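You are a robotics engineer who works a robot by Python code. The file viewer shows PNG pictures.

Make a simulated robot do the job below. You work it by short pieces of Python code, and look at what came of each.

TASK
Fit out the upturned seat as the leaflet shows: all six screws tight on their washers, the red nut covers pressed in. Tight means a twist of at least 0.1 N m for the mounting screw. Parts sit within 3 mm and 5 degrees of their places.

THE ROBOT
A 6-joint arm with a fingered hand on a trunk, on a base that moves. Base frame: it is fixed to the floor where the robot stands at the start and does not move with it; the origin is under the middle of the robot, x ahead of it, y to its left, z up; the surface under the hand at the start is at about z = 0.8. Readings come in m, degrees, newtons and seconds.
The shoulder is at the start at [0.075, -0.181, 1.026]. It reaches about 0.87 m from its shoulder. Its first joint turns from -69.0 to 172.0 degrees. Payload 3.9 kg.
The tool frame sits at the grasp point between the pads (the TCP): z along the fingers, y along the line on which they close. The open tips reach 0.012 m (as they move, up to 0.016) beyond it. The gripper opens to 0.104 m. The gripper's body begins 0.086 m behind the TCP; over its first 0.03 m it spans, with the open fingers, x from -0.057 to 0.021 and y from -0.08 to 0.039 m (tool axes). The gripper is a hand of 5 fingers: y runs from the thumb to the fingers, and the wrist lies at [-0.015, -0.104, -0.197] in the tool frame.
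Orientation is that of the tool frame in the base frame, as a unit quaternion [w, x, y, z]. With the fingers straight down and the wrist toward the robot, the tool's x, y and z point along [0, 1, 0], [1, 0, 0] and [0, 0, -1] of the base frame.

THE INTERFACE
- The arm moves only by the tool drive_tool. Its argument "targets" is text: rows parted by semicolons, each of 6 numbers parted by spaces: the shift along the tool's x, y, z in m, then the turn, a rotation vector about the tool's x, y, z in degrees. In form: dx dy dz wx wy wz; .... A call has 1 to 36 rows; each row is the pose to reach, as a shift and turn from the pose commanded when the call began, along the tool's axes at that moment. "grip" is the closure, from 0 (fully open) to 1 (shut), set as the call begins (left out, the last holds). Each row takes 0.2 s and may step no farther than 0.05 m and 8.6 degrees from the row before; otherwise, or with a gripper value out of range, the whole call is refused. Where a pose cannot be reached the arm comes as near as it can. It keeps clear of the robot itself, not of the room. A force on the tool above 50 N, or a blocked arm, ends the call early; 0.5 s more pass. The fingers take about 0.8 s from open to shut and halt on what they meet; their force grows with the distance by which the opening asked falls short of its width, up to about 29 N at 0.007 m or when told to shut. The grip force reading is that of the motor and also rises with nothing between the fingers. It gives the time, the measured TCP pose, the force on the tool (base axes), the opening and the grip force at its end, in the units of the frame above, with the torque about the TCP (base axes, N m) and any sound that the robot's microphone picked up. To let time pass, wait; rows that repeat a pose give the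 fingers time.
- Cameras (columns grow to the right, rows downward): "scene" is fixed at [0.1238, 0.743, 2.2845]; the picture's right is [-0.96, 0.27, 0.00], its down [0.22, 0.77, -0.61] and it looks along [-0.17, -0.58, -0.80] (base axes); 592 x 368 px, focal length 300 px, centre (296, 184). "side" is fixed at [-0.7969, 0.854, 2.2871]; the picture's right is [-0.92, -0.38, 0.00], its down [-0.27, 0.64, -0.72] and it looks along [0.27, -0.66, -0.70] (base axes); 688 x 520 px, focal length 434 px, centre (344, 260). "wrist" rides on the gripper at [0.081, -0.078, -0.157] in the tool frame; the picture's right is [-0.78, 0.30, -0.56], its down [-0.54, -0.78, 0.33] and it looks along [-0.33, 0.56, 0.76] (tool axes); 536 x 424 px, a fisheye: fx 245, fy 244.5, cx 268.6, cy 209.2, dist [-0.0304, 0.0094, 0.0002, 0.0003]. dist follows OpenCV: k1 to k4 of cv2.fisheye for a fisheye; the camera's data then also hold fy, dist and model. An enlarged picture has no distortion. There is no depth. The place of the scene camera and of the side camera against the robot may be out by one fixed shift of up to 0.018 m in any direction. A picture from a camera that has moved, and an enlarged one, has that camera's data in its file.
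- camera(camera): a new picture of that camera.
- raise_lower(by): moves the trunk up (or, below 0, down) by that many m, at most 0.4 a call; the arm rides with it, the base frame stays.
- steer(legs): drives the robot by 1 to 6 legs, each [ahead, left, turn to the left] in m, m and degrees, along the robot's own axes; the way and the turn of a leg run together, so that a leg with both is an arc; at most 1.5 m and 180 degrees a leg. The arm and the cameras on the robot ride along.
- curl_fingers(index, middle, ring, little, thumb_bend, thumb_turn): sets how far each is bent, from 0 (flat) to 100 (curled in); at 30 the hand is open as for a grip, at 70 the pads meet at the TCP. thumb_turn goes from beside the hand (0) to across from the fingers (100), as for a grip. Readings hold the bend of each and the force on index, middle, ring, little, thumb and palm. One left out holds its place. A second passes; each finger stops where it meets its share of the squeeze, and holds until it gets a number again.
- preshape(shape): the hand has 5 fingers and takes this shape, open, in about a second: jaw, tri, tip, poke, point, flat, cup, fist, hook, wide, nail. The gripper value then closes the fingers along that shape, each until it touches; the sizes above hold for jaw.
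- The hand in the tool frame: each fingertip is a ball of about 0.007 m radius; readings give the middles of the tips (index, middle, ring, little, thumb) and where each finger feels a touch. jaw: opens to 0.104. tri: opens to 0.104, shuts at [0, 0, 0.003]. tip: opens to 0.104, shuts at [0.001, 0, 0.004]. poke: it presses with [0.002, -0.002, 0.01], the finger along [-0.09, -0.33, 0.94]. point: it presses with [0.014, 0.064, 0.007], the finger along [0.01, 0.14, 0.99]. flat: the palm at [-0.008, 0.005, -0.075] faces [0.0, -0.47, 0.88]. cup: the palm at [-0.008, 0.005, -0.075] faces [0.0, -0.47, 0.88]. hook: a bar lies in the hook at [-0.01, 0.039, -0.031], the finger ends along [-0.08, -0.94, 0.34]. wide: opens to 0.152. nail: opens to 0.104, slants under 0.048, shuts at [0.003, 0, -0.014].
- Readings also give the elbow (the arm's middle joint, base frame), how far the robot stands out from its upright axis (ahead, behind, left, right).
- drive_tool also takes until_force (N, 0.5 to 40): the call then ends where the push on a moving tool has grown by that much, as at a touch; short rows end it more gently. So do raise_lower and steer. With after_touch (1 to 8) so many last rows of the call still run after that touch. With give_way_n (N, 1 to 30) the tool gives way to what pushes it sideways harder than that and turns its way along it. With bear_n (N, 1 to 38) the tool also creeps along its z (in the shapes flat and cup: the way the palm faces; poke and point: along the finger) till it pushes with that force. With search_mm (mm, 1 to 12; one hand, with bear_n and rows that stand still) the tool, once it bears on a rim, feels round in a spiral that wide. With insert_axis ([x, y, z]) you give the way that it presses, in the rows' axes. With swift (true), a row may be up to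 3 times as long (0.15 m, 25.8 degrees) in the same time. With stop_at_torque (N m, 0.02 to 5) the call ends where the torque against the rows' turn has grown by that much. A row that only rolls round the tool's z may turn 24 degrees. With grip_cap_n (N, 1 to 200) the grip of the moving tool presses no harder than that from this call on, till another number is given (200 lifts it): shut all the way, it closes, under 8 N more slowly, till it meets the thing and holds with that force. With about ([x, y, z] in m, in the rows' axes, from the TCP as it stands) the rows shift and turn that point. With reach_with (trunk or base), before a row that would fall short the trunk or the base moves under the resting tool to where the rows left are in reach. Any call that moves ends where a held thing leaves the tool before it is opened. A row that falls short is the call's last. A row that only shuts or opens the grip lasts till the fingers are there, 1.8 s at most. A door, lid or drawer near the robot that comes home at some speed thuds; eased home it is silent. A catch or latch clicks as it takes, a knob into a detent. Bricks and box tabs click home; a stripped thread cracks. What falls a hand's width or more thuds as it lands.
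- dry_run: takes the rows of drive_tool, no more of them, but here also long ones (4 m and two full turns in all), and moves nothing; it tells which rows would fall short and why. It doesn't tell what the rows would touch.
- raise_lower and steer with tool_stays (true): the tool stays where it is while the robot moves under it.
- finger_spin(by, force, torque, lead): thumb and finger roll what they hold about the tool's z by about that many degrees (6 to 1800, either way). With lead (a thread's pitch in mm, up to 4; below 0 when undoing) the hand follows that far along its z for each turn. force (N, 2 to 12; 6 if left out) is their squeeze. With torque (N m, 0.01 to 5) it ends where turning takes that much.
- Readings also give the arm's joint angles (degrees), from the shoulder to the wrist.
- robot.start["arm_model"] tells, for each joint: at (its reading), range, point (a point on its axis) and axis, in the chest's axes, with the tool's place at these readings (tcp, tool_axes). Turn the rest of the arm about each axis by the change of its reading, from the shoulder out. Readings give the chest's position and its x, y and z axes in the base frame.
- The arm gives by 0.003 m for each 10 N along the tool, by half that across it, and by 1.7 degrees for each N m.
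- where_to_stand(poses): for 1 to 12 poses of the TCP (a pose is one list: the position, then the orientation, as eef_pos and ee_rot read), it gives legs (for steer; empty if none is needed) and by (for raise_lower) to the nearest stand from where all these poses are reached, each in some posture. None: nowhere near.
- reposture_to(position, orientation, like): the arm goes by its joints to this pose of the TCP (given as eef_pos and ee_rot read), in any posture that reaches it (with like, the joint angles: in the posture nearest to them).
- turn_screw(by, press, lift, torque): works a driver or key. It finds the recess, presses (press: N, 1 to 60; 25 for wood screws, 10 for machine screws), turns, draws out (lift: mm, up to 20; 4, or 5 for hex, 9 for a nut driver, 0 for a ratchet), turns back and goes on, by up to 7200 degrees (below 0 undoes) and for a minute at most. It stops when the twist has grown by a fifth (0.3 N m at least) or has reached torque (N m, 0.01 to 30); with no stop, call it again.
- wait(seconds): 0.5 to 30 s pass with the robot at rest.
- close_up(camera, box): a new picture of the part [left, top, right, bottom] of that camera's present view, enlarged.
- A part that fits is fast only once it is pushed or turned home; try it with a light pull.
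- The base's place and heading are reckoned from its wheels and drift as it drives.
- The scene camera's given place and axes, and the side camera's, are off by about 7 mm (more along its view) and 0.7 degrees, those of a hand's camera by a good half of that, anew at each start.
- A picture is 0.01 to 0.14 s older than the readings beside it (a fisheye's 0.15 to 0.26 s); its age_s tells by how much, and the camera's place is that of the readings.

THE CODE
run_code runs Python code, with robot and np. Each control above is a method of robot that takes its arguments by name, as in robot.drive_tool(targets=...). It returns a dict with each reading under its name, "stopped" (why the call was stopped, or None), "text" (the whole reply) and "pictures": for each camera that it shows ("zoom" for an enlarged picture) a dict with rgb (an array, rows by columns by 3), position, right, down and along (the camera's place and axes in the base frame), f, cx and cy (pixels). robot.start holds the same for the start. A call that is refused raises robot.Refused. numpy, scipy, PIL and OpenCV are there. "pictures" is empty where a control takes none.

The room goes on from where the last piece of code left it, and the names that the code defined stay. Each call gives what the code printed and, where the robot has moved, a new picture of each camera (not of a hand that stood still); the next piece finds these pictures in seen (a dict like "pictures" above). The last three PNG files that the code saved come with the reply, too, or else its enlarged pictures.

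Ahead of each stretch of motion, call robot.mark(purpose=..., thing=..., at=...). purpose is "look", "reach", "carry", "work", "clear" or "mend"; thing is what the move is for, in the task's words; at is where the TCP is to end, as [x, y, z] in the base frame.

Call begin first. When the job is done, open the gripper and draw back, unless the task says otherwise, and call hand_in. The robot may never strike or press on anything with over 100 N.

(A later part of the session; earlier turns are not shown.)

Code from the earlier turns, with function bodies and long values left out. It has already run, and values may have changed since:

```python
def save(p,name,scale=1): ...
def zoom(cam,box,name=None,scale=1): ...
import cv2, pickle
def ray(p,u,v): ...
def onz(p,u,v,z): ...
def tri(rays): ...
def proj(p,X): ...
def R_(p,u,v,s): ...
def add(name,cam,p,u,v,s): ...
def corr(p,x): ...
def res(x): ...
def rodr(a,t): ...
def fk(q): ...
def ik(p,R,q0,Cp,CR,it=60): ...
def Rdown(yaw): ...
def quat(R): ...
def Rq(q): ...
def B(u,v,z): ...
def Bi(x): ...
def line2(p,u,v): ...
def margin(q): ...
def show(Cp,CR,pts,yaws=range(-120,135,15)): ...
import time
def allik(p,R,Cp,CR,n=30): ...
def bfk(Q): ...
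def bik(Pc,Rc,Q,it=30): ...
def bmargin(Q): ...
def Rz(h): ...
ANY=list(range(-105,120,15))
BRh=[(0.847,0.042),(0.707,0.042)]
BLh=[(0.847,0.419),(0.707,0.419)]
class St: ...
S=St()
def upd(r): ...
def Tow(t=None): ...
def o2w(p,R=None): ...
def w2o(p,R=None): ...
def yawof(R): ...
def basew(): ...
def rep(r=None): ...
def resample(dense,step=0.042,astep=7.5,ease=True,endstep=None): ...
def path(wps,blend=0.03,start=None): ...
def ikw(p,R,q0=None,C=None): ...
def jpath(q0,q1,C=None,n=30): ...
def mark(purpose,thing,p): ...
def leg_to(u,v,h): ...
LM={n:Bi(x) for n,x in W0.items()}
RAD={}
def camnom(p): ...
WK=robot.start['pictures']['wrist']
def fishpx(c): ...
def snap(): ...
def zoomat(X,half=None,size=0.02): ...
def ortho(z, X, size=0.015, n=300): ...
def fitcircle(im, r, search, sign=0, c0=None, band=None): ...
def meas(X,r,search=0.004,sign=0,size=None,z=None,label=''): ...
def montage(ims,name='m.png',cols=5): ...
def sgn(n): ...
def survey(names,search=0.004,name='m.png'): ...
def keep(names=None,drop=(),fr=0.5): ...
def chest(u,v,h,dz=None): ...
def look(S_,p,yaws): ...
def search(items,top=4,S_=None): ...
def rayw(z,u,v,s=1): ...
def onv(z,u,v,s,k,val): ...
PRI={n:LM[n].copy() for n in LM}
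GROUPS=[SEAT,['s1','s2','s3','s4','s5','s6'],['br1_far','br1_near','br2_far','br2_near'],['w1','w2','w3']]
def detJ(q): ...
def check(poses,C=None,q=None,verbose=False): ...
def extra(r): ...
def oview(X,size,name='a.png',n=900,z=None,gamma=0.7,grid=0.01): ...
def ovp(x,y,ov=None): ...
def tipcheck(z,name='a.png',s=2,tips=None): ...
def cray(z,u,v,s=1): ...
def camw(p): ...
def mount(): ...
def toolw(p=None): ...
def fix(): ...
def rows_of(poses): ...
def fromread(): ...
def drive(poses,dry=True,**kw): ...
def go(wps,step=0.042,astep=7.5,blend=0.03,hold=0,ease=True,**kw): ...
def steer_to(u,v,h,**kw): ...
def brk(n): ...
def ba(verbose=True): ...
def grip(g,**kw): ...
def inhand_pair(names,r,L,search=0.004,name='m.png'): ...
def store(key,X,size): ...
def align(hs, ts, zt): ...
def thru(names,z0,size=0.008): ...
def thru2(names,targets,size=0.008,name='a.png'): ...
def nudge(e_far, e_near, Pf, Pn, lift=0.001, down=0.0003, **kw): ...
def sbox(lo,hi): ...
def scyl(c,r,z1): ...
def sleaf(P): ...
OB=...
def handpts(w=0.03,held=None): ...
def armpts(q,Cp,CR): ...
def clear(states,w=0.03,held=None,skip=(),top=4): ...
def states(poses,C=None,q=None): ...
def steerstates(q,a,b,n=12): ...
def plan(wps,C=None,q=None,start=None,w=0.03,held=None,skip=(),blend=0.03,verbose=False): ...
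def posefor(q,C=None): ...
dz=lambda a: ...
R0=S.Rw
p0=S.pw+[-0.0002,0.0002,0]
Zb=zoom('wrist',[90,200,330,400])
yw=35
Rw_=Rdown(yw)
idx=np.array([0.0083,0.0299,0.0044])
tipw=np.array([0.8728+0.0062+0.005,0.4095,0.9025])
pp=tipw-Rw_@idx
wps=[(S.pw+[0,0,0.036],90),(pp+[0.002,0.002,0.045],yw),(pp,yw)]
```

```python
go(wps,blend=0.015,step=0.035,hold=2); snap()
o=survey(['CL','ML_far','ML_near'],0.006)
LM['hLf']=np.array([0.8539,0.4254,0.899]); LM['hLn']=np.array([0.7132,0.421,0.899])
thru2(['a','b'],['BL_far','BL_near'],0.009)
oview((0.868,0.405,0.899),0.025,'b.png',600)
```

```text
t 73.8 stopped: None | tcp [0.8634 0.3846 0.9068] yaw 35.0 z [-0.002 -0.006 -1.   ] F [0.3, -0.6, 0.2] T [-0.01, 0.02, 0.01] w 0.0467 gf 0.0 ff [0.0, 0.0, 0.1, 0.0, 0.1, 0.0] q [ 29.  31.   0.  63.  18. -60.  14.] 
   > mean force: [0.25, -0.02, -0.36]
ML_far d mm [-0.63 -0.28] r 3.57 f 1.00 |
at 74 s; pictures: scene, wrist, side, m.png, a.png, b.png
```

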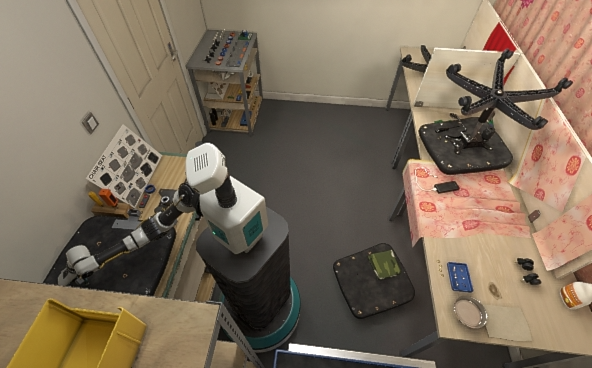

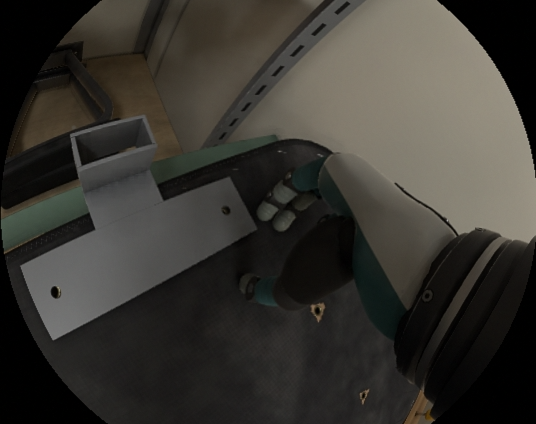

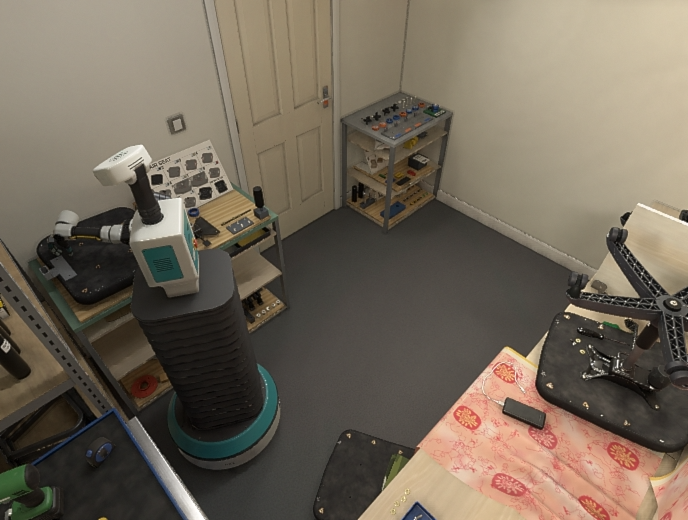

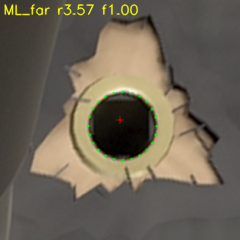

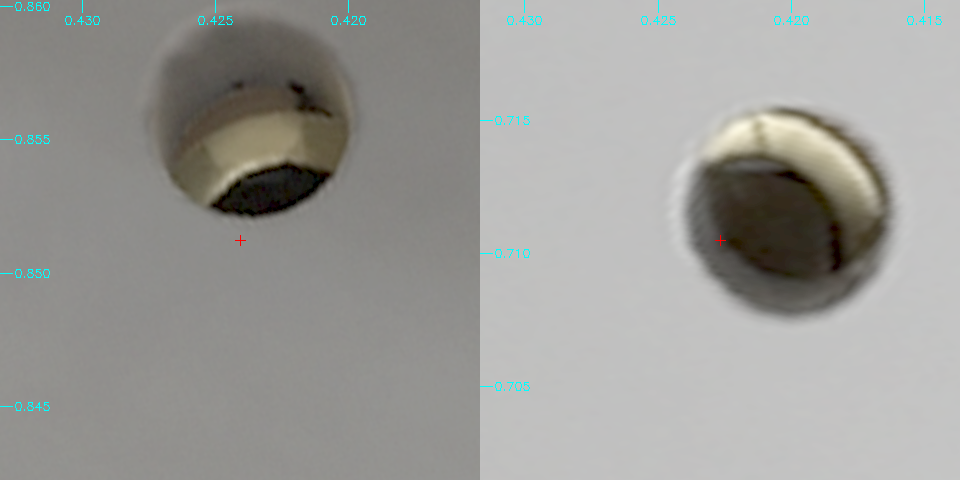

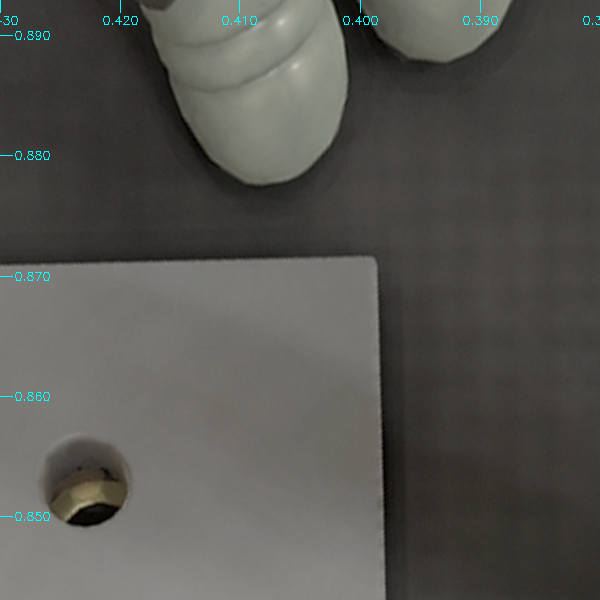

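```python
p0=S.pw.copy(); R0=S.Rw
drive([(p0+[-0.003,0,0],R0),(p0+[-0.0055,0,0],R0),(p0+[-0.007,-0.0006,0],R0)]+[(p0+[-0.0083,-0.0013,0],R0)]*3)
snap(); thru2(['a','b'],['BL_far','BL_near'],0.008)
oview((0.868,0.405,0.899),0.025,'b.png',600)
```

```text
t 75.2 stopped: None | tcp [0.8557 0.3846 0.9082] yaw 35.0 z [ 0.    -0.006 -1.   ] F [0.7, -0.9, 0.0] T [-0.01, -0.07, -0.04] w 0.0469 gf 0.0 ff [1.5, 0.1, 0.0, 0.0, 0.0, 0.0] q [ 27.  31.   0.  66.  18. -61.  15.] 
   > mean force: [0.76, -0.24, 0.33]
   > touch: [[0.0111, 0.0292, 0.0095], -, -, -, -]
at 75 s; pictures: scene, wrist, side, a.png, b.png
```

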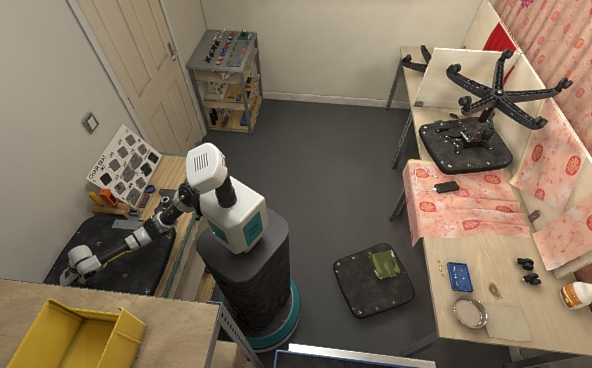

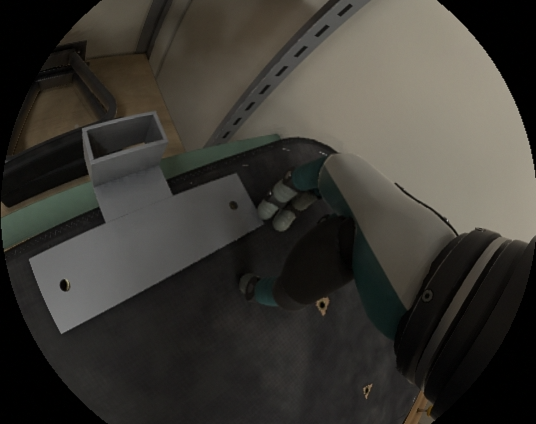

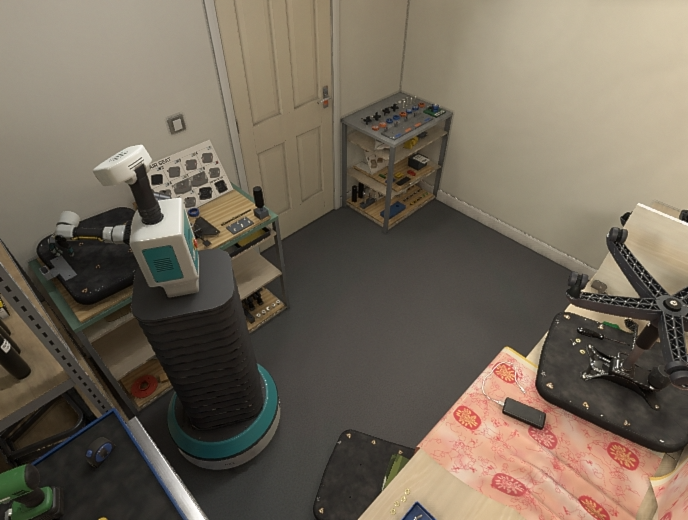

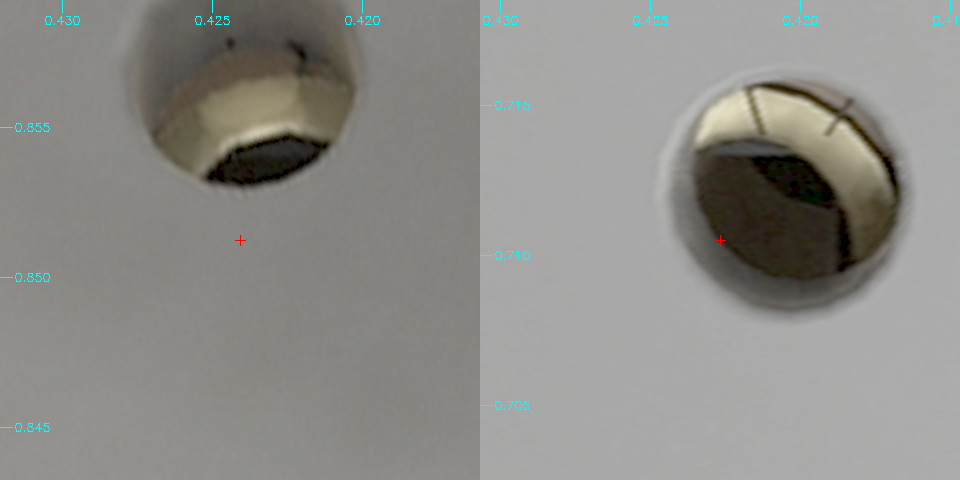

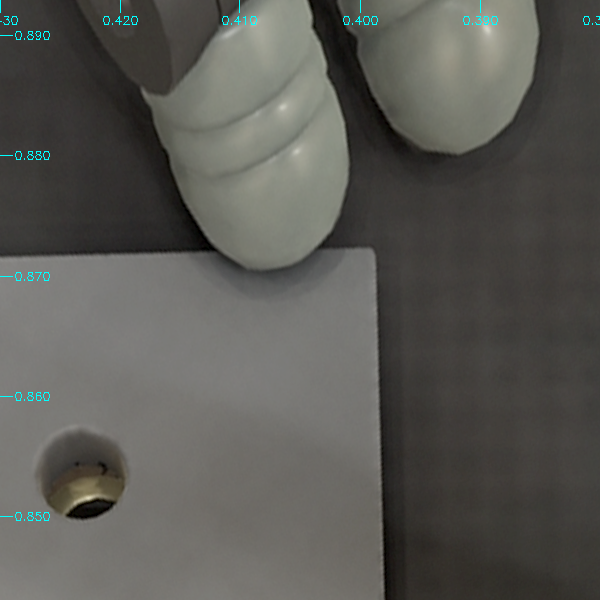

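```python
p0=S.pw.copy(); R0=S.Rw
drive([(p0+[-0.0002,-0.0006,-0.001],R0)]+[(p0+[-0.0006,-0.0014,-0.0018],R0)]*3)
snap(); thru2(['a','b'],['BL_far','BL_near'],0.008)
```

```text
t 76.2 stopped: None | tcp [0.8564 0.3829 0.9079] yaw 34.9 z [ 0.001 -0.004 -1.   ] F [0.2, -0.4, 1.0] T [-0.01, -0.06, -0.02] w 0.0469 gf 0.0 ff [2.4, 0.1, 0.0, 0.1, 0.1, 0.0] q [ 27.  31.   0.  67.  18. -60.  15.] 
   > mean force: [1.37, -0.32, 2.02]
   > touch: [[0.0102, 0.0279, 0.0092], -, -, -, -]
at 76 s; pictures: scene, wrist, side, a.png
```

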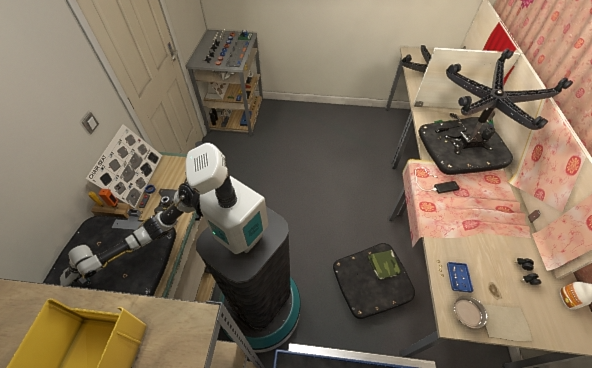

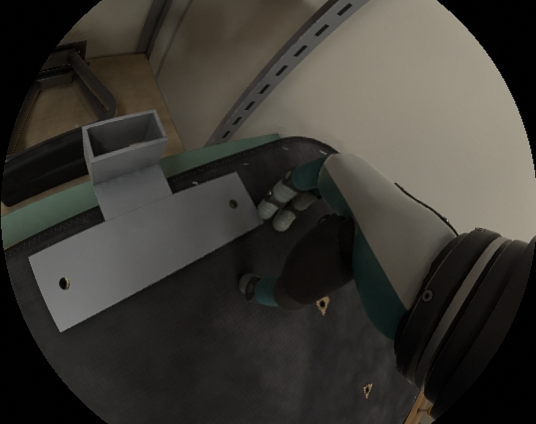

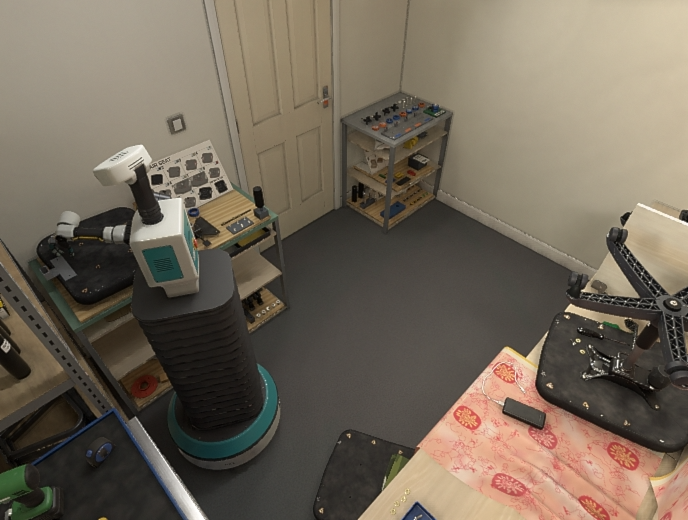

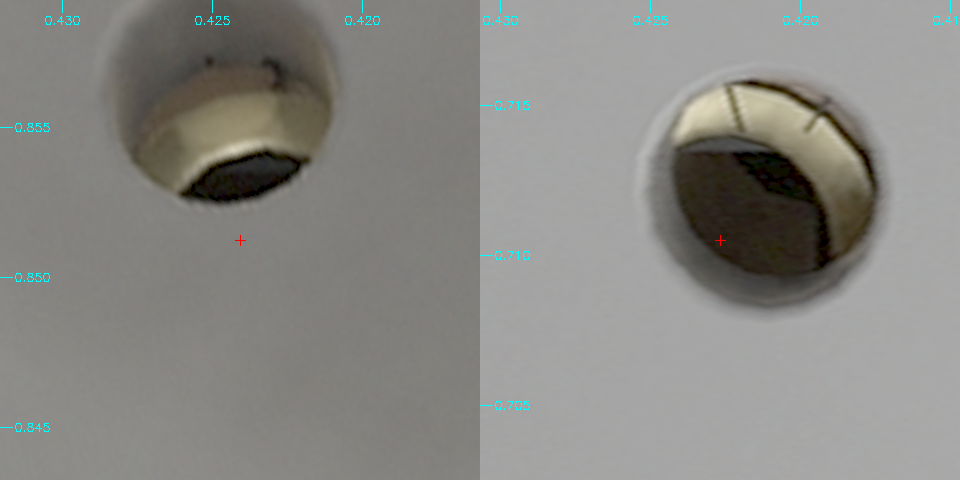

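```python
p0=S.pw.copy(); R0=S.Rw
drive([(p0+[-0.0012,-0.0005,0],R0)]+[(p0+[-0.0025,-0.0011,0],R0)]*3)
snap(); thru2(['a','b'],['BL_far','BL_near'],0.008)
```

```text
t 77.2 stopped: None | tcp [0.8534 0.3812 0.9084] yaw 34.9 z [ 0.004 -0.001 -1.   ] F [2.2, 0.3, 3.4] T [0.03, -0.08, -0.05] w 0.0465 gf 0.0 ff [3.6, 0.1, 0.0, 0.1, 0.0, 0.1] q [ 26.  31.   0.  68.  18. -60.  16.] 
   > mean force: [1.55, -0.37, 2.51]
   > touch: [[0.0101, 0.03, 0.0088], -, -, -, -]
at 77 s; pictures: scene, wrist, side, a.png
```

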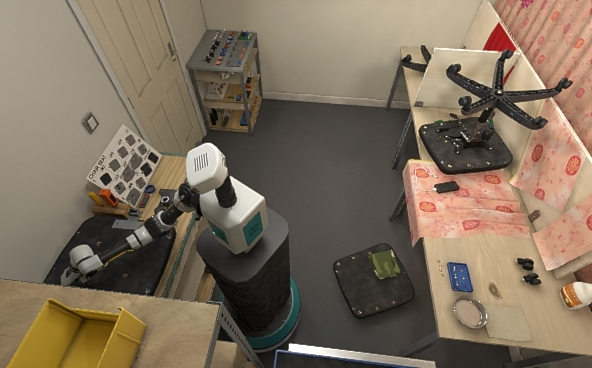

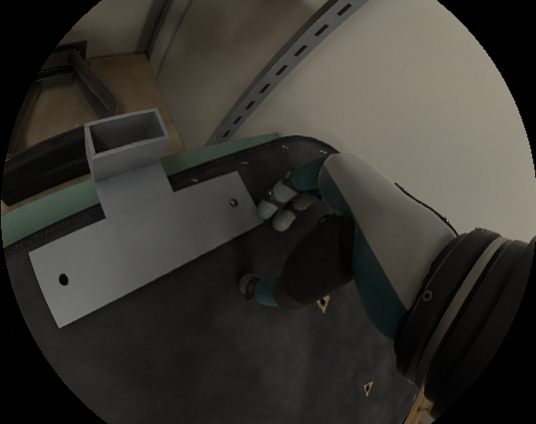

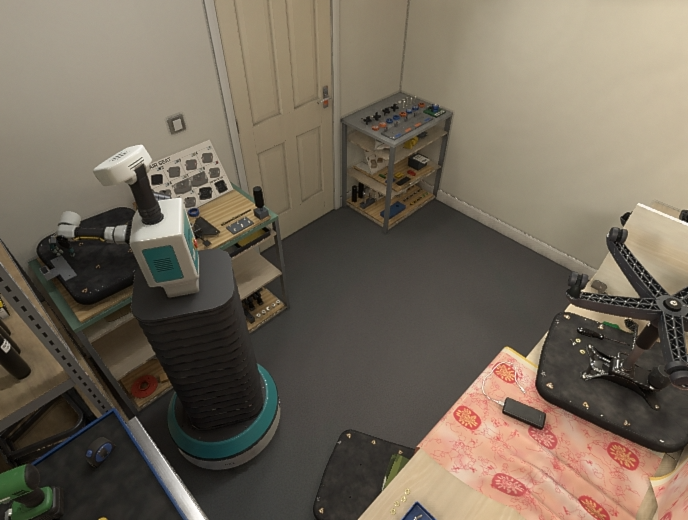

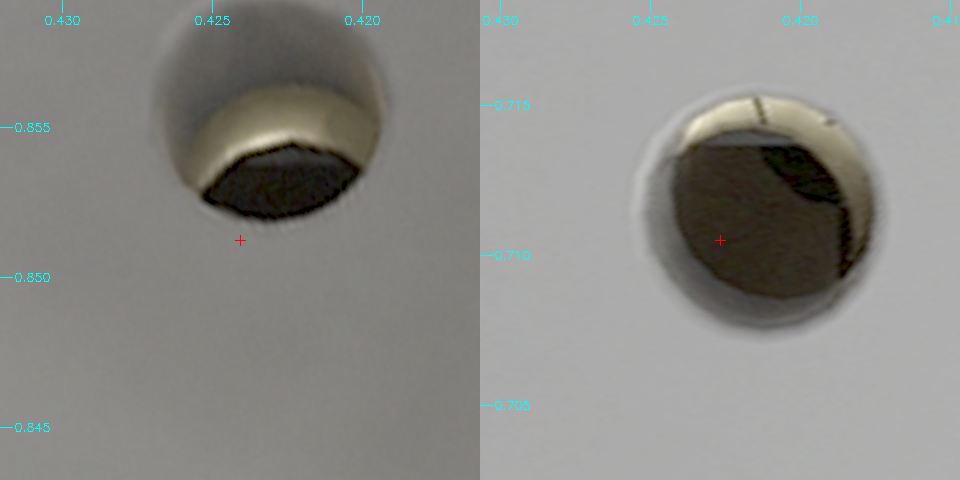

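```python
p0=S.pw.copy(); R0=S.Rw
drive([(p0+[-0.0008,0,0],R0)]+[(p0+[-0.0015,0,0],R0)]*3)
snap(); thru2(['a','b'],['BL_far','BL_near'],0.008)
```

```text
t 78.3 stopped: None | tcp [0.8527 0.3822 0.9074] yaw 34.9 z [ 0.005 -0.004 -1.   ] F [0.6, -1.1, 4.6] T [0.06, -0.1, -0.02] w 0.0464 gf 0.0 ff [3.8, 0.1, 0.0, 0.1, 0.1, 0.0] q [ 26.  31.   0.  68.  18. -61.  16.] 
   > mean force: [1.55, -0.29, 2.72]
   > touch: [[0.0102, 0.0282, 0.0087], -, -, -, -]
at 78 s; pictures: scene, wrist, side, a.png
```

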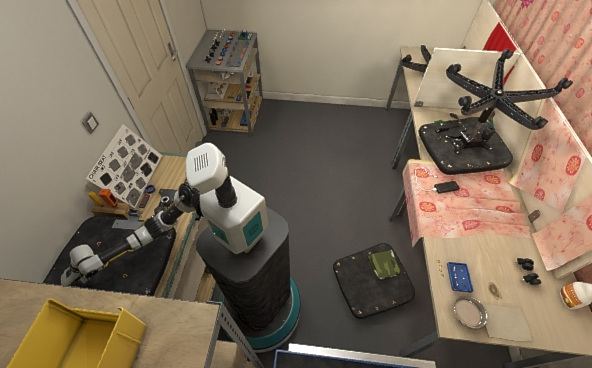

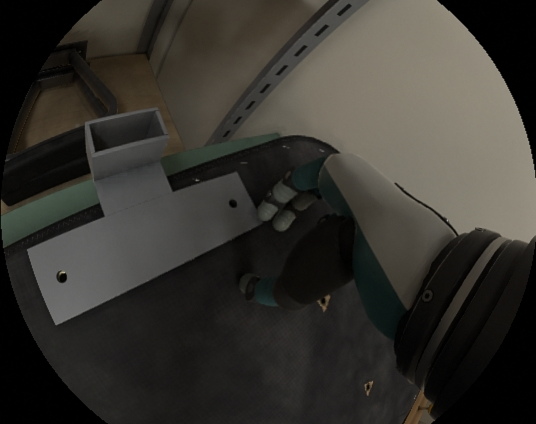

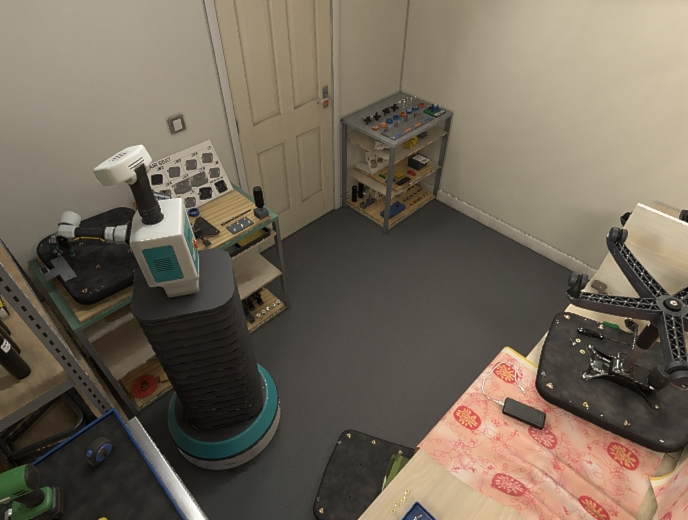

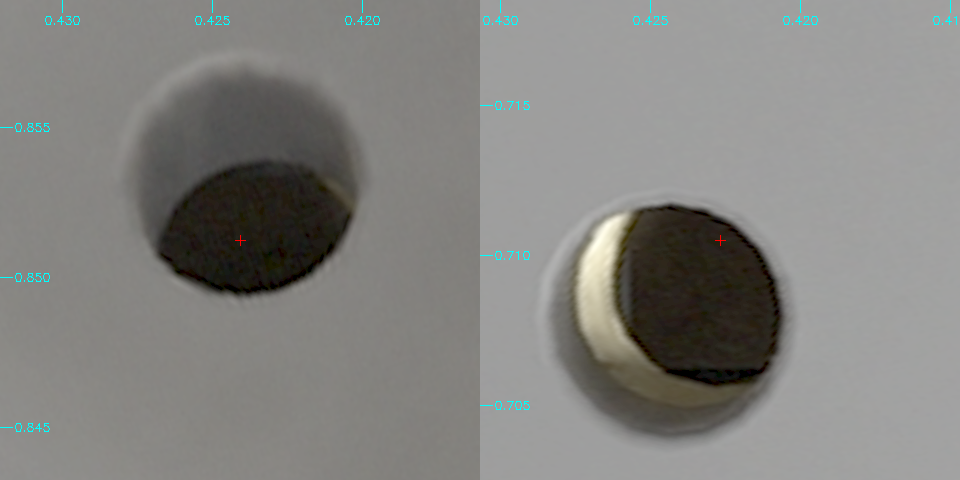

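```python
mark('clear','second armrest bracket',S.pw+[0,0,0.06])
p0=S.pw.copy(); R0=S.Rw
drive([(p0+[0.002,0.0005,0.002],R0),(p0+[0.003,0.001,0.012],R0),(p0+[-0.005,-0.005,0.04],R0),(p0+[-0.03,-0.015,0.065],R0),(p0+[-0.04,-0.02,0.07],R0),(p0+[-0.04,-0.02,0.07],R0),(p0+[-0.04,-0.02,0.07],R0)])
snap(); o=survey(['CL','ML_far','ML_near','MR_far','MR_near'],0.006); thru2(['a','b'],['BL_far','BL_near'],0.008)
RAIL=[((0.629,-0.3075,0.826),(0,0.07),[-90]),((0.626,-0.405,0.826),(0,0.07),[-90])]
RAIL0=[((0.629,-0.3075,0.826),(0,0.07),[0]),((0.626,-0.405,0.826),(0,0.07),[0])]
BRi=[((*h,0.9),(0,0.07),ANY) for h in BRh]; BLi=[((*h,0.9),(0,0.07),ANY) for h in BLh]
print('rail -90'); search(RAIL); print('rail -90 + R'); search(RAIL+BRi); print('rail 0 + R'); search(RAIL0+BRi); print('L'); search(BLi)
print('w4'); search([((0.62,-0.503,0.818),(0,0.07),[-90,-75,-60])])
```

```text
t 79.9 stopped: None | tcp [0.8108 0.3617 0.9748] yaw 34.9 z [ 0.001 -0.004 -1.   ] F [0.3, -0.7, 0.4] T [0.04, 0.01, 0.01] w 0.0463 gf 0.1 ff [0.0, 0.0, 0.1, 0.1, 0.0, 0.0] q [ 17.  38.   0.  91.  22. -74.  26.] 
   > mean force: [-0.87, 0.38, -0.11]
ML_far d mm [-5.63 -3.07] r 3.63 f 0.53 | ML_near d mm [-0.21  0.36] r 3.61 f 0.86 | MR_far d mm [-1.27  2.87] r 3.52 f 0.90 | 
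rail -90
[ 0.08  0.16 30.  ] 26.3 [-90, -90]
[0.14 0.14 0.  ] 24.0 [-90, -90]
[ 0.14  0.1  -5.  ] 23.8 [-90, -90]
[ 0.08  0.14 30.  ] 23.8 [-90, -90]
rail -90 + R
[ 0.1   0.18 25.  ] 22.1 [-90, -90, 0, 30]
[ 0.12  0.18 20.  ] 21.9 [-90, -90, 0, 45]
[ 0.12  0.18 15.  ] 21.8 [-90, -90, 0, 30]
[ 0.14  0.18 10.  ] 21.5 [-90, -90, 15, 30]
rail 0 + R
[ 0.16  0.18 10.  ] 25.0 [0, 0, 15, 30]
[ 0.12  0.14 15.  ] 23.9 [0, 0, 15, 30]
[ 0.16  0.16 10.  ] 23.1 [0, 0, 15, 30]
[ 0.14  0.18 10.  ] 23.1 [0, 0, 15, 30]
L
[ 0.14  0.12 75.  ] 30.0 [30, 45]
[ 0.14  0.16 60.  ] 30.0 [30, 60]
[ 0.1   0.12 75.  ] 30.0 [30, 30]
[ 0.14  0.18 60.  ] 30.0 [30, 60]
w4
[ 0.16  0.1  15.  ] 30.0 [-75]
[ 0.12 -0.06  0.  ] 30.0 [-60]
[ 0.02 -0.04 30.  ] 30.0 [-60]
[ 0.14 -0.02 -5.  ] 30.0 [-60]
at 80 s; pictures: scene, wrist, side, m.png, a.png
```

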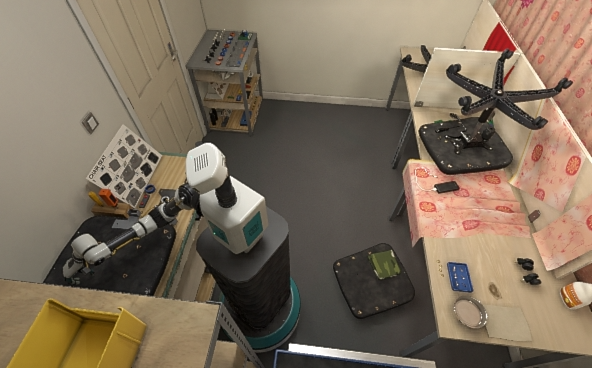

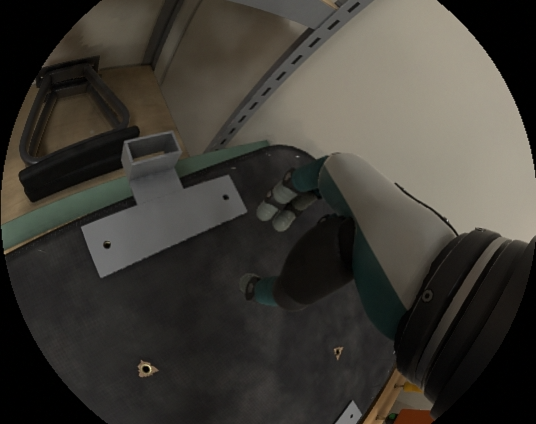

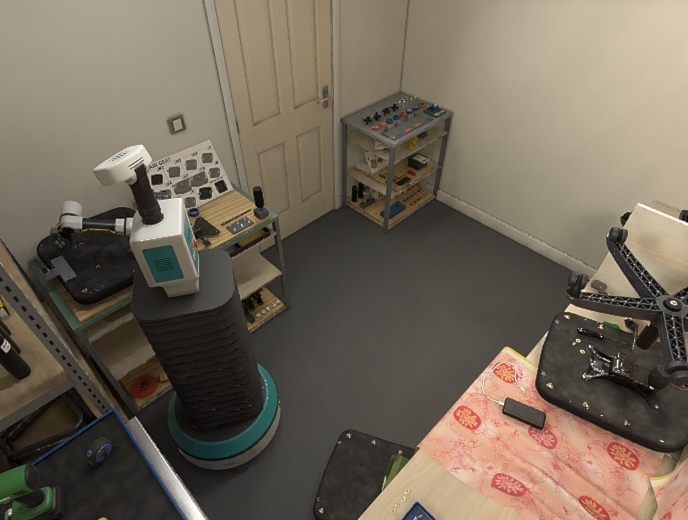

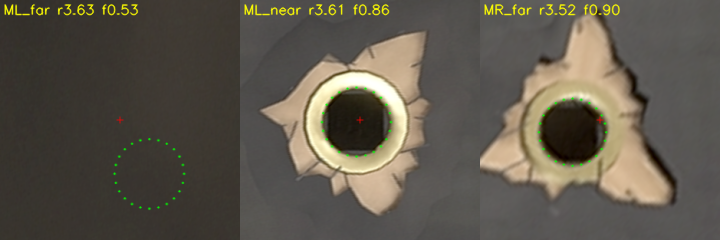

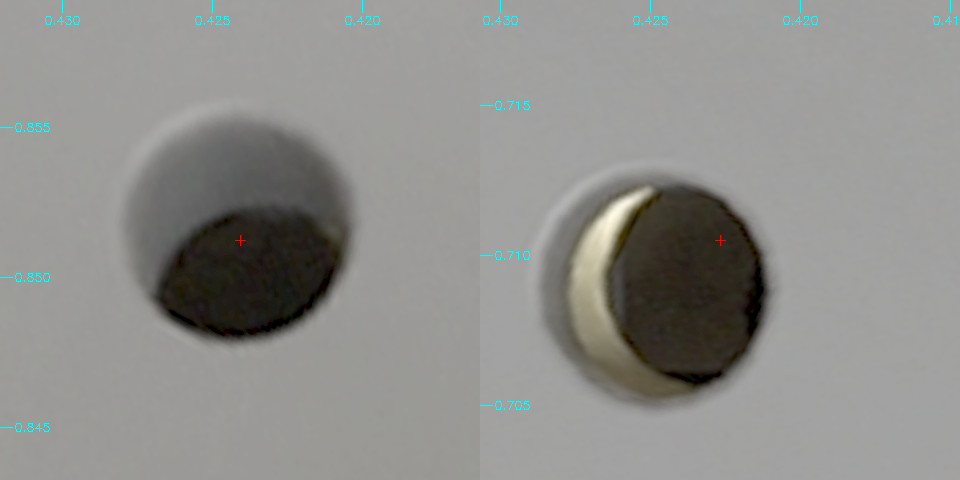

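```python
keep(['ML_near','MR_far']); RAD['hLf']=RAD['hLn']=0.0038
for n in('hLf','hLn'): PRI[n]=LM[n].copy()
LM['hLf']=LM['BL_far']+[0,0,0.005]; LM['hLn']=LM['BL_near']+[0,0.001,0.005]
o=survey(['hLf','hLn'],0.003); keep(); GROUPS.append(['hLf','hLn','hRf','hRn'])
for n in('knob','sock','mbox'): OB.pop(n)
OB['knob']=scyl((0.668,-0.058),0.035,0.915); OB['sock']=scyl((0.668,-0.143),0.025,0.892); OB['mbox']=sbox((0.635,-0.195,0),(0.70,-0.02,0.862))
stP=(0.125,0.17,20); CP=chest(*stP)
ss_=steerstates(S.q,basew(),stP); print(clear(ss_,0.023),ss_[-1][0],yawof(ss_[-1][1]))
h1=np.array([0.629,-0.3075,0.875])
print(plan([((0.70,-0.25,0.96),-50),(h1,-90)],CP,S.q,ss_[-1][:2],0.014))
print(plan([((0.629,-0.3075,0.83),-90)],CP,S.planq,S.planp,0.014))
print(plan([((0.66,-0.25,0.97),-70),((0.80,0.02,0.97),10),((0.852,0.043,0.90),10)],CP,S.planq,S.planp,0.009))
```

```text
hLf d mm [-2.93 -0.89] r 3.70 f 0.93 | hLn d mm [-1.87  0.2 ] r 3.74 f 0.86 | 
driver 0.027(hand6@8), tubeR 0.038(tip@9), knob 0.072(tip@10), seat 0.073(tip@0) [ 0.7648 -0.1212  0.9792] -5.052561106266812
n 13 margin 22 err 0.0001 elbow_z 1.09 maxdq 9 det -24..-18 q [  1.  43.   0.  80.   8. -93. 104.]
    table 0.048(tip@12), sock 0.072(tip@3), mbox 0.074(tip@9), knob 0.079(tip@0)
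n 3 margin 24 err 0.0000 elbow_z 1.07 maxdq 5 det -28..-24 q [  4.  38.   0.  71.   2. -86. 103.]
    table 0.003(tip@2), sock 0.053(arm6@2), mbox 0.057(hand8@2), knob 0.058(arm6@2)
n 18 margin 17 err 0.0001 elbow_z 1.06 maxdq 12 det -34..-17 q [ 42.  13.   0.  51.   8. -56.   2.]
    seat -0.006(tip@17), driver 0.017(hand6@16), table 0.020(tip@0), tubeR 0.029(tip@14)
at 80 s; pictures: m.png
```

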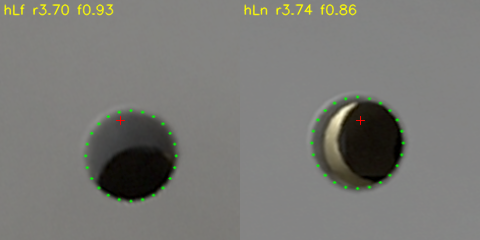

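```python
def carry_over(p,R,stand):
    # world pose now that becomes (p,R) once the base is at stand
    b=basew(); A=Rz(b[2]-stand[2]); R=Rdown(R) if np.isscalar(R) else R
    return np.array([b[0],b[1],0])+A@(np.array(p)-[stand[0],stand[1],0]),A@R
mark('reach','first washer',(0.629,-0.3075,0.815))
r=upd(robot.preshape(shape='nail')); print(r['fingertips'])
pc,Rc_=carry_over((0.629,-0.3075,0.965),-90,stP); print(pc,yawof(Rc_))
wps=[(pc,Rc_)]; print(plan(wps,w=0.03)); print(clear(steerstates(S.planq,basew(),stP),0.014))
go(wps,grip=0.73,grip_cap_n=200); print(S.r['fingertips'])
steer_to(*stP)
go([((0.629,-0.3075,0.86),-90)],hold=2); print(S.r['fingertips'])
snap(); o=survey(['s1','s2','s3','s4','s5','s6','w1','w2','w3','w4'],0.01)
Zf2=zoom('wrist',[215,180,315,290],'a.png',1.7)
```

```text
[[0.0015, 0.058, 0.0025], [-0.0094, -0.0046, -0.045], [-0.0251, -0.0063, -0.0559], [-0.036, -0.0076, -0.0618], [0.0002, -0.0584, 0.0023]]
[0.8247 0.1308 0.965 ] -49.90445465741916
n 13 margin 12 err 0.0002 elbow_z 1.09 maxdq 9 det -24..-12 q [  -4.   57.    0.   94.   23. -103.  110.]
    seat 0.059(tip@12), tubeL 0.100(tip@0), tubeR 0.106(tip@12), driver 0.114(hand4@12)
tubeR 0.024(tip@3), driver 0.046(hand7@3), seat 0.059(tip@0), knob 0.069(tip@6)
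t 84.8 stopped: None | tcp [0.8249 0.1294 0.9668] yaw -49.9 z [ 0.002  0.001 -1.   ] F [0.5, 0.2, -0.1] T [0.0, 0.0, 0.0] w 0.0277 gf 0.0 ff [0.1, 0.0, 0.0, 0.1, 0.0, 0.1] q [  -5.   59.    0.   96.   24. -103.  112.] 
[[0.0016, 0.0217, -0.0128], [-0.0088, -0.0042, -0.0467], [-0.0254, -0.0065, -0.0547], [-0.0358, -0.0091, -0.0617], [0.0026, -0.0224, -0.0142]]
t 87.2 stopped: None | tcp [ 0.6283 -0.3112  0.9672] yaw -90.1 z [ 0.005 -0.003 -1.   ] F [-0.2, -0.5, 0.6] T [0.01, -0.01, 0.0] w 0.0277 gf 0.0 ff [0.0, 0.0, 0.0, 0.0, 0.0, 0.0] q [  -5.   59.    0.   96.   24. -103.  112.] 
base [ 0.1222  0.1646 19.5955]
t 89.3 stopped: None | tcp [ 0.6294 -0.3079  0.8601] yaw -90.2 z [-0.002 -0.    -1.   ] F [-0.1, 0.3, -0.3] T [0.01, 0.02, -0.01] w 0.0277 gf 0.1 ff [0.0, 0.0, 0.0, 0.1, 0.0, 0.0] q [  2.  42.   0.  78.   6. -92. 104.] 
   > mean force: [-0.19, -0.1, -0.03]
[[0.0016, 0.0217, -0.0128], [-0.0088, -0.0042, -0.0467], [-0.0254, -0.0065, -0.0547], [-0.0358, -0.0091, -0.0617], [0.0026, -0.0224, -0.0142]]
s1 d mm [7.92 6.75] r 4.19 f 0.40 | s2 d mm [1.21 8.58] r 4.19 f 0.24 | s3 d mm [ 5.45 -6.06] r 4.28 f 0.38 | s4 d mm [8.94 5.07] r 4.32 f 0.56 | s5 d mm [-6.67 -9.8 ] r 4.18 f 0.36 | s6 d mm [ 0.91 -0.75] r 4.41 f 0.31 | w1 d mm [0.82 0.08] r 9.02 f 0.93 | w2 d mm [ 1.02 -0.07] r 9.03 f 0.71 | w3 d mm [ 1.14 -0.03] r 9.02 f 0.96 | w4 d mm [1.76 0.09] r 9.00 f 0.79 |
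at 89 s; pictures: scene, wrist, side, m.png, a.png
```

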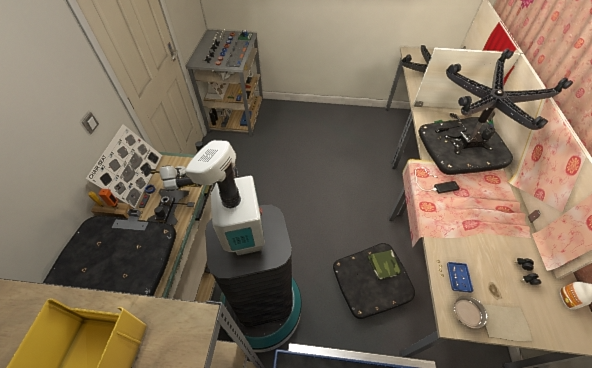

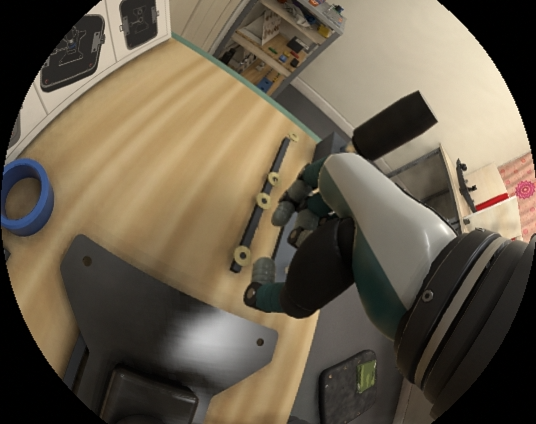

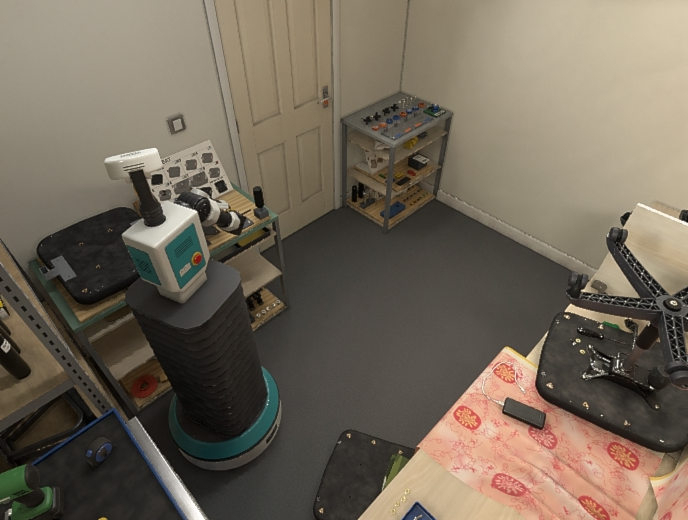

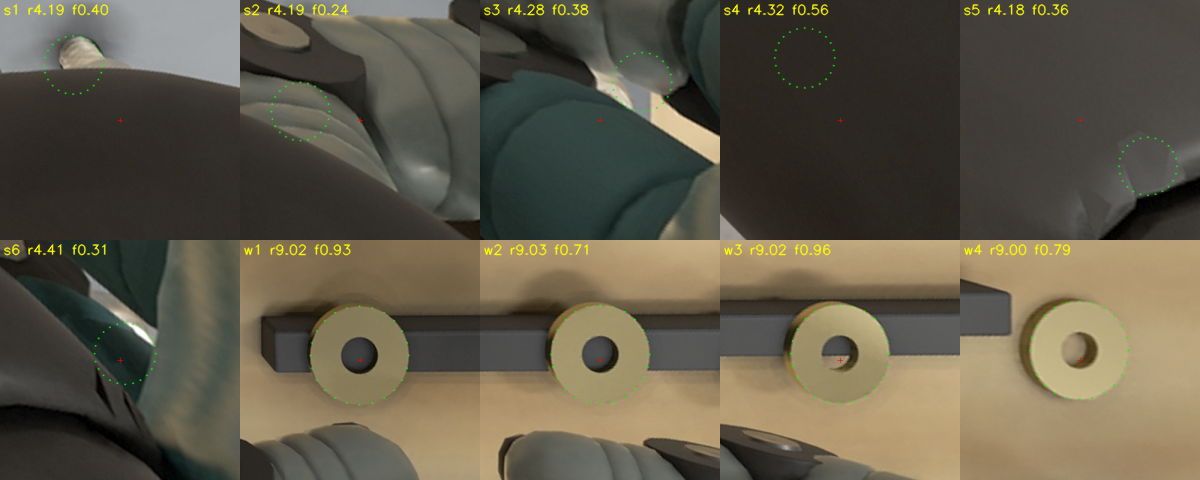

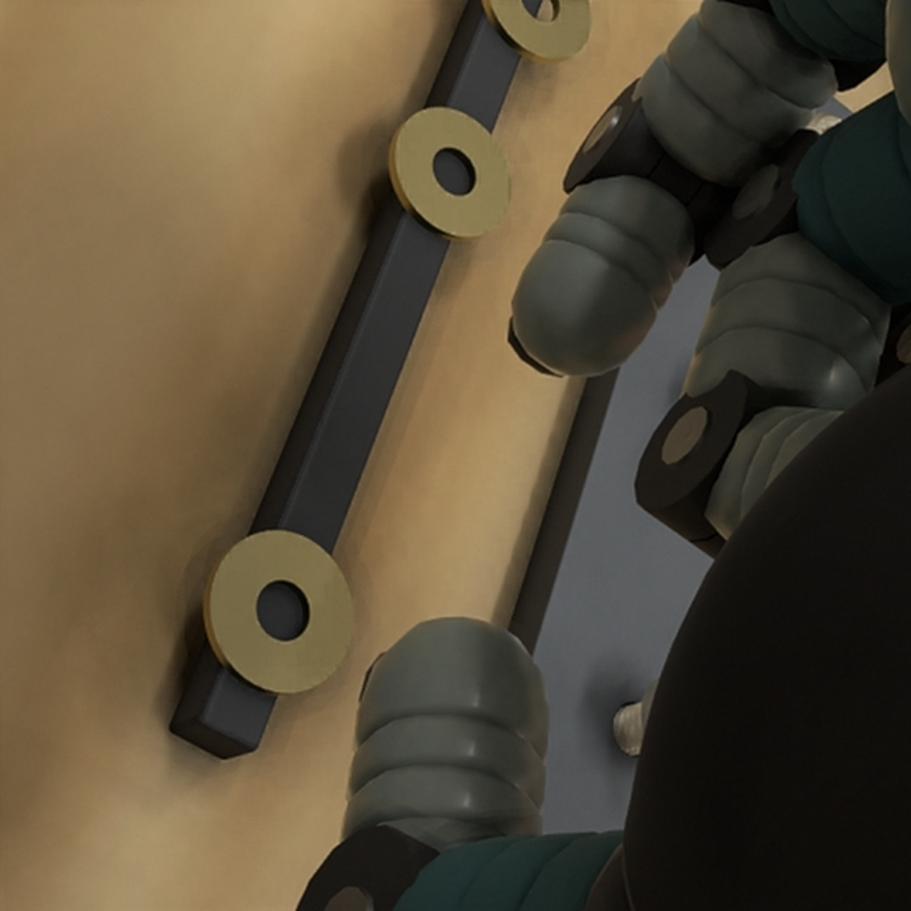

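```python
keep(['w1','w2','w3','w4'])
def px2w(u,v,z):
    o,Rc=camw(S.pic); K=np.array([[WK['f'],0,WK['cx']],[0,WK['fy'],WK['cy']],[0,0,1]]); x,y=cv2.fisheye.undistortPoints(np.array([[[u,v]]],float),K,np.array(WK['dist']))[0,0]; d=Rc@np.array([x,y,1]); return o+d*(z-o[2])/d[2]
for n,px in(('m2f',(87,261)),('m2n',(260,342))): LM[n]=px2w(*px,0.8319); PRI[n]=LM[n].copy(); RAD[n]=0.0036
o=survey(['m2f','m2n'],0.003); keep(); GROUPS.append(['mech_far','mech_near','m2f','m2n'])
t=time.time(); print('cmd',S.pw); ba(False); fix(); print(time.time()-t,LM['m2f'],LM['m2n'],np.linalg.norm(LM['m2f']-LM['m2n']),LM['w1'])
tipcheck(dict(Zf2),'a.png')
```

```text
m2f d mm [-0.12  0.12] r 3.68 f 0.89 | m2n d mm [-0.3   0.15] r 3.66 f 0.99 | 
cmd [ 0.629  -0.3075  0.86  ]
dc [ 0.12  6.76  1.5   5.68  4.86 -0.03] sd [0.57 0.63 1.58 2.24 1.82 2.67] rms mm 0.09 tips [1.3 0.2 1.3] T [-0.4 -1.  -0.   0.   0.   5.8]
 view 43 dv [ 0.03  0.01 -0.16  0.22  0.13 -0.16] rms 0.02 6
tool [ 0.6288 -0.3089  0.8588] yaw -90.49 z [ 0.0002 -0.0003 -1.    ] vs reading mm [-0.  -0.7 -1.2]
1.1607208251953125 [ 0.7396 -0.2363  0.8317] [ 0.5894 -0.2402  0.8317] 0.15023813564551622 [ 0.629  -0.3076  0.8243]
at 89 s; pictures: m.png, a.png
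```

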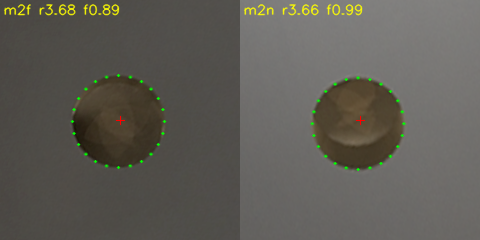

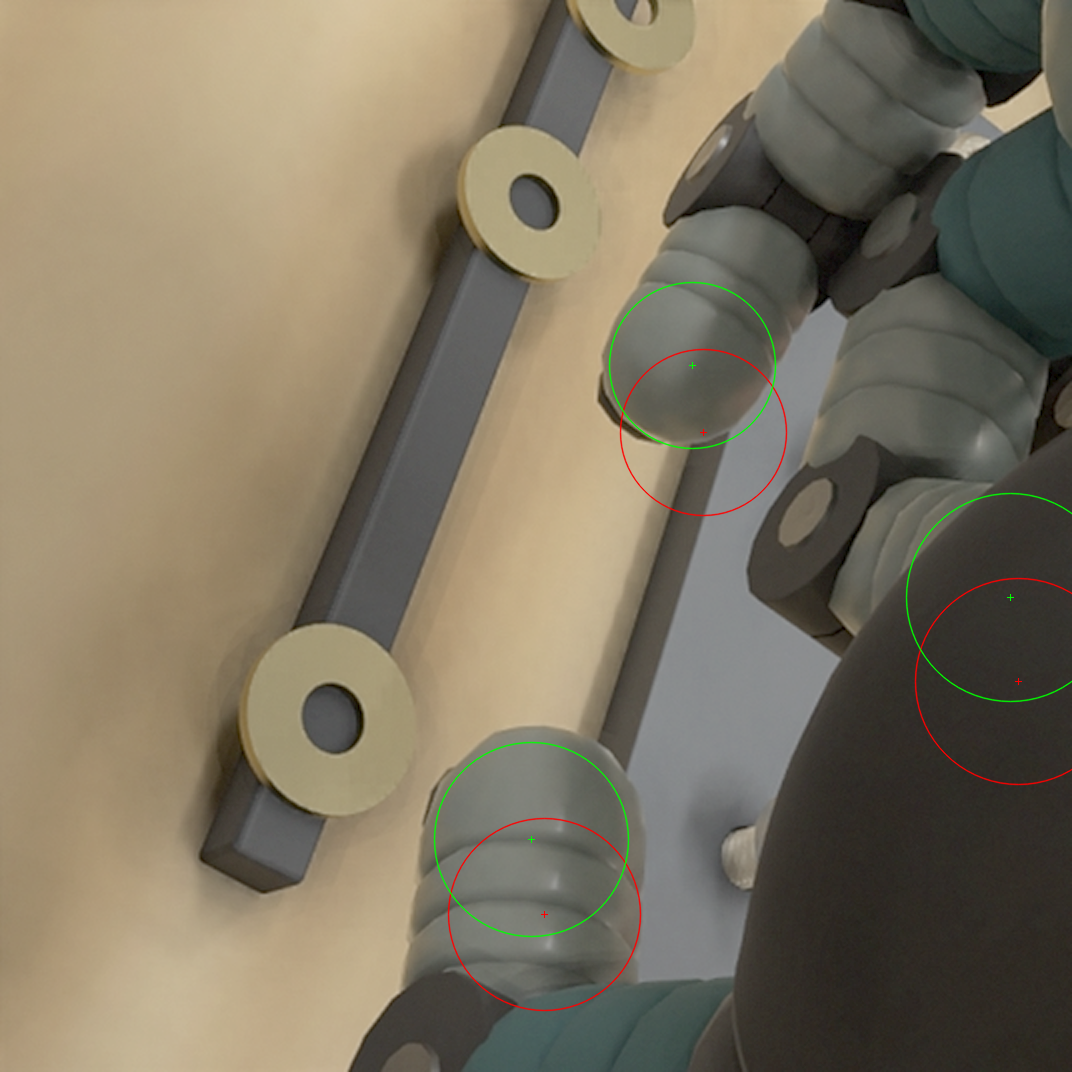

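```python
NM=np.array([0.0022,-0.0003,0])
def over(X,yaw,z,m=None):
    R=Rdown(yaw); p=np.array(X)-R@(NM if m is None else m); p[2]=z; return p
zr=LM['w1'][2]-0.0016
p=over(LM['w1']+[0,-0.001,0],-90,zr+0.004-0.0065)
go([(p,-90)],step=0.02,grip=0.745)
r=drive([(S.pw,S.Rw)]*6,dry=False,bear_n=3); print(r['fingertips'])
snap(); Zf2=zoom('wrist',[225,190,305,280],'a.png',1.7)
```

```text
t 90.4 stopped: None | tcp [ 0.6273 -0.3088  0.8212] yaw -89.9 z [-0.002  0.002 -1.   ] F [1.0, -0.5, -0.8] T [0.03, -0.01, 0.02] w 0.0269 gf 0.0 ff [0.0, 0.1, 0.0, 0.0, 0.1, 0.0] q [  3.  38.   0.  71.   2. -85. 103.] 
t 91.8 stopped: None | tcp [ 0.6278 -0.3084  0.815 ] yaw -89.9 z [-0.002 -0.002 -1.   ] F [-0.7, -1.3, 2.4] T [-0.03, -0.01, -0.01] w 0.0273 gf 0.0 ff [2.4, 0.1, 0.1, 0.0, 0.0, 0.0] q [  4.  37.   0.  69.   1. -84. 103.] 
   > mean force: [0.14, -0.34, 0.28]
   > touch: [[0.005, 0.0159, -0.0074], -, -, -, -]
[[0.0013, 0.0207, -0.0143], [-0.0088, -0.0042, -0.0467], [-0.0254, -0.0065, -0.0547], [-0.0358, -0.0091, -0.0617], [0.0019, -0.021, -0.0145]]
at 92 s; pictures: scene, wrist, side, a.png
```

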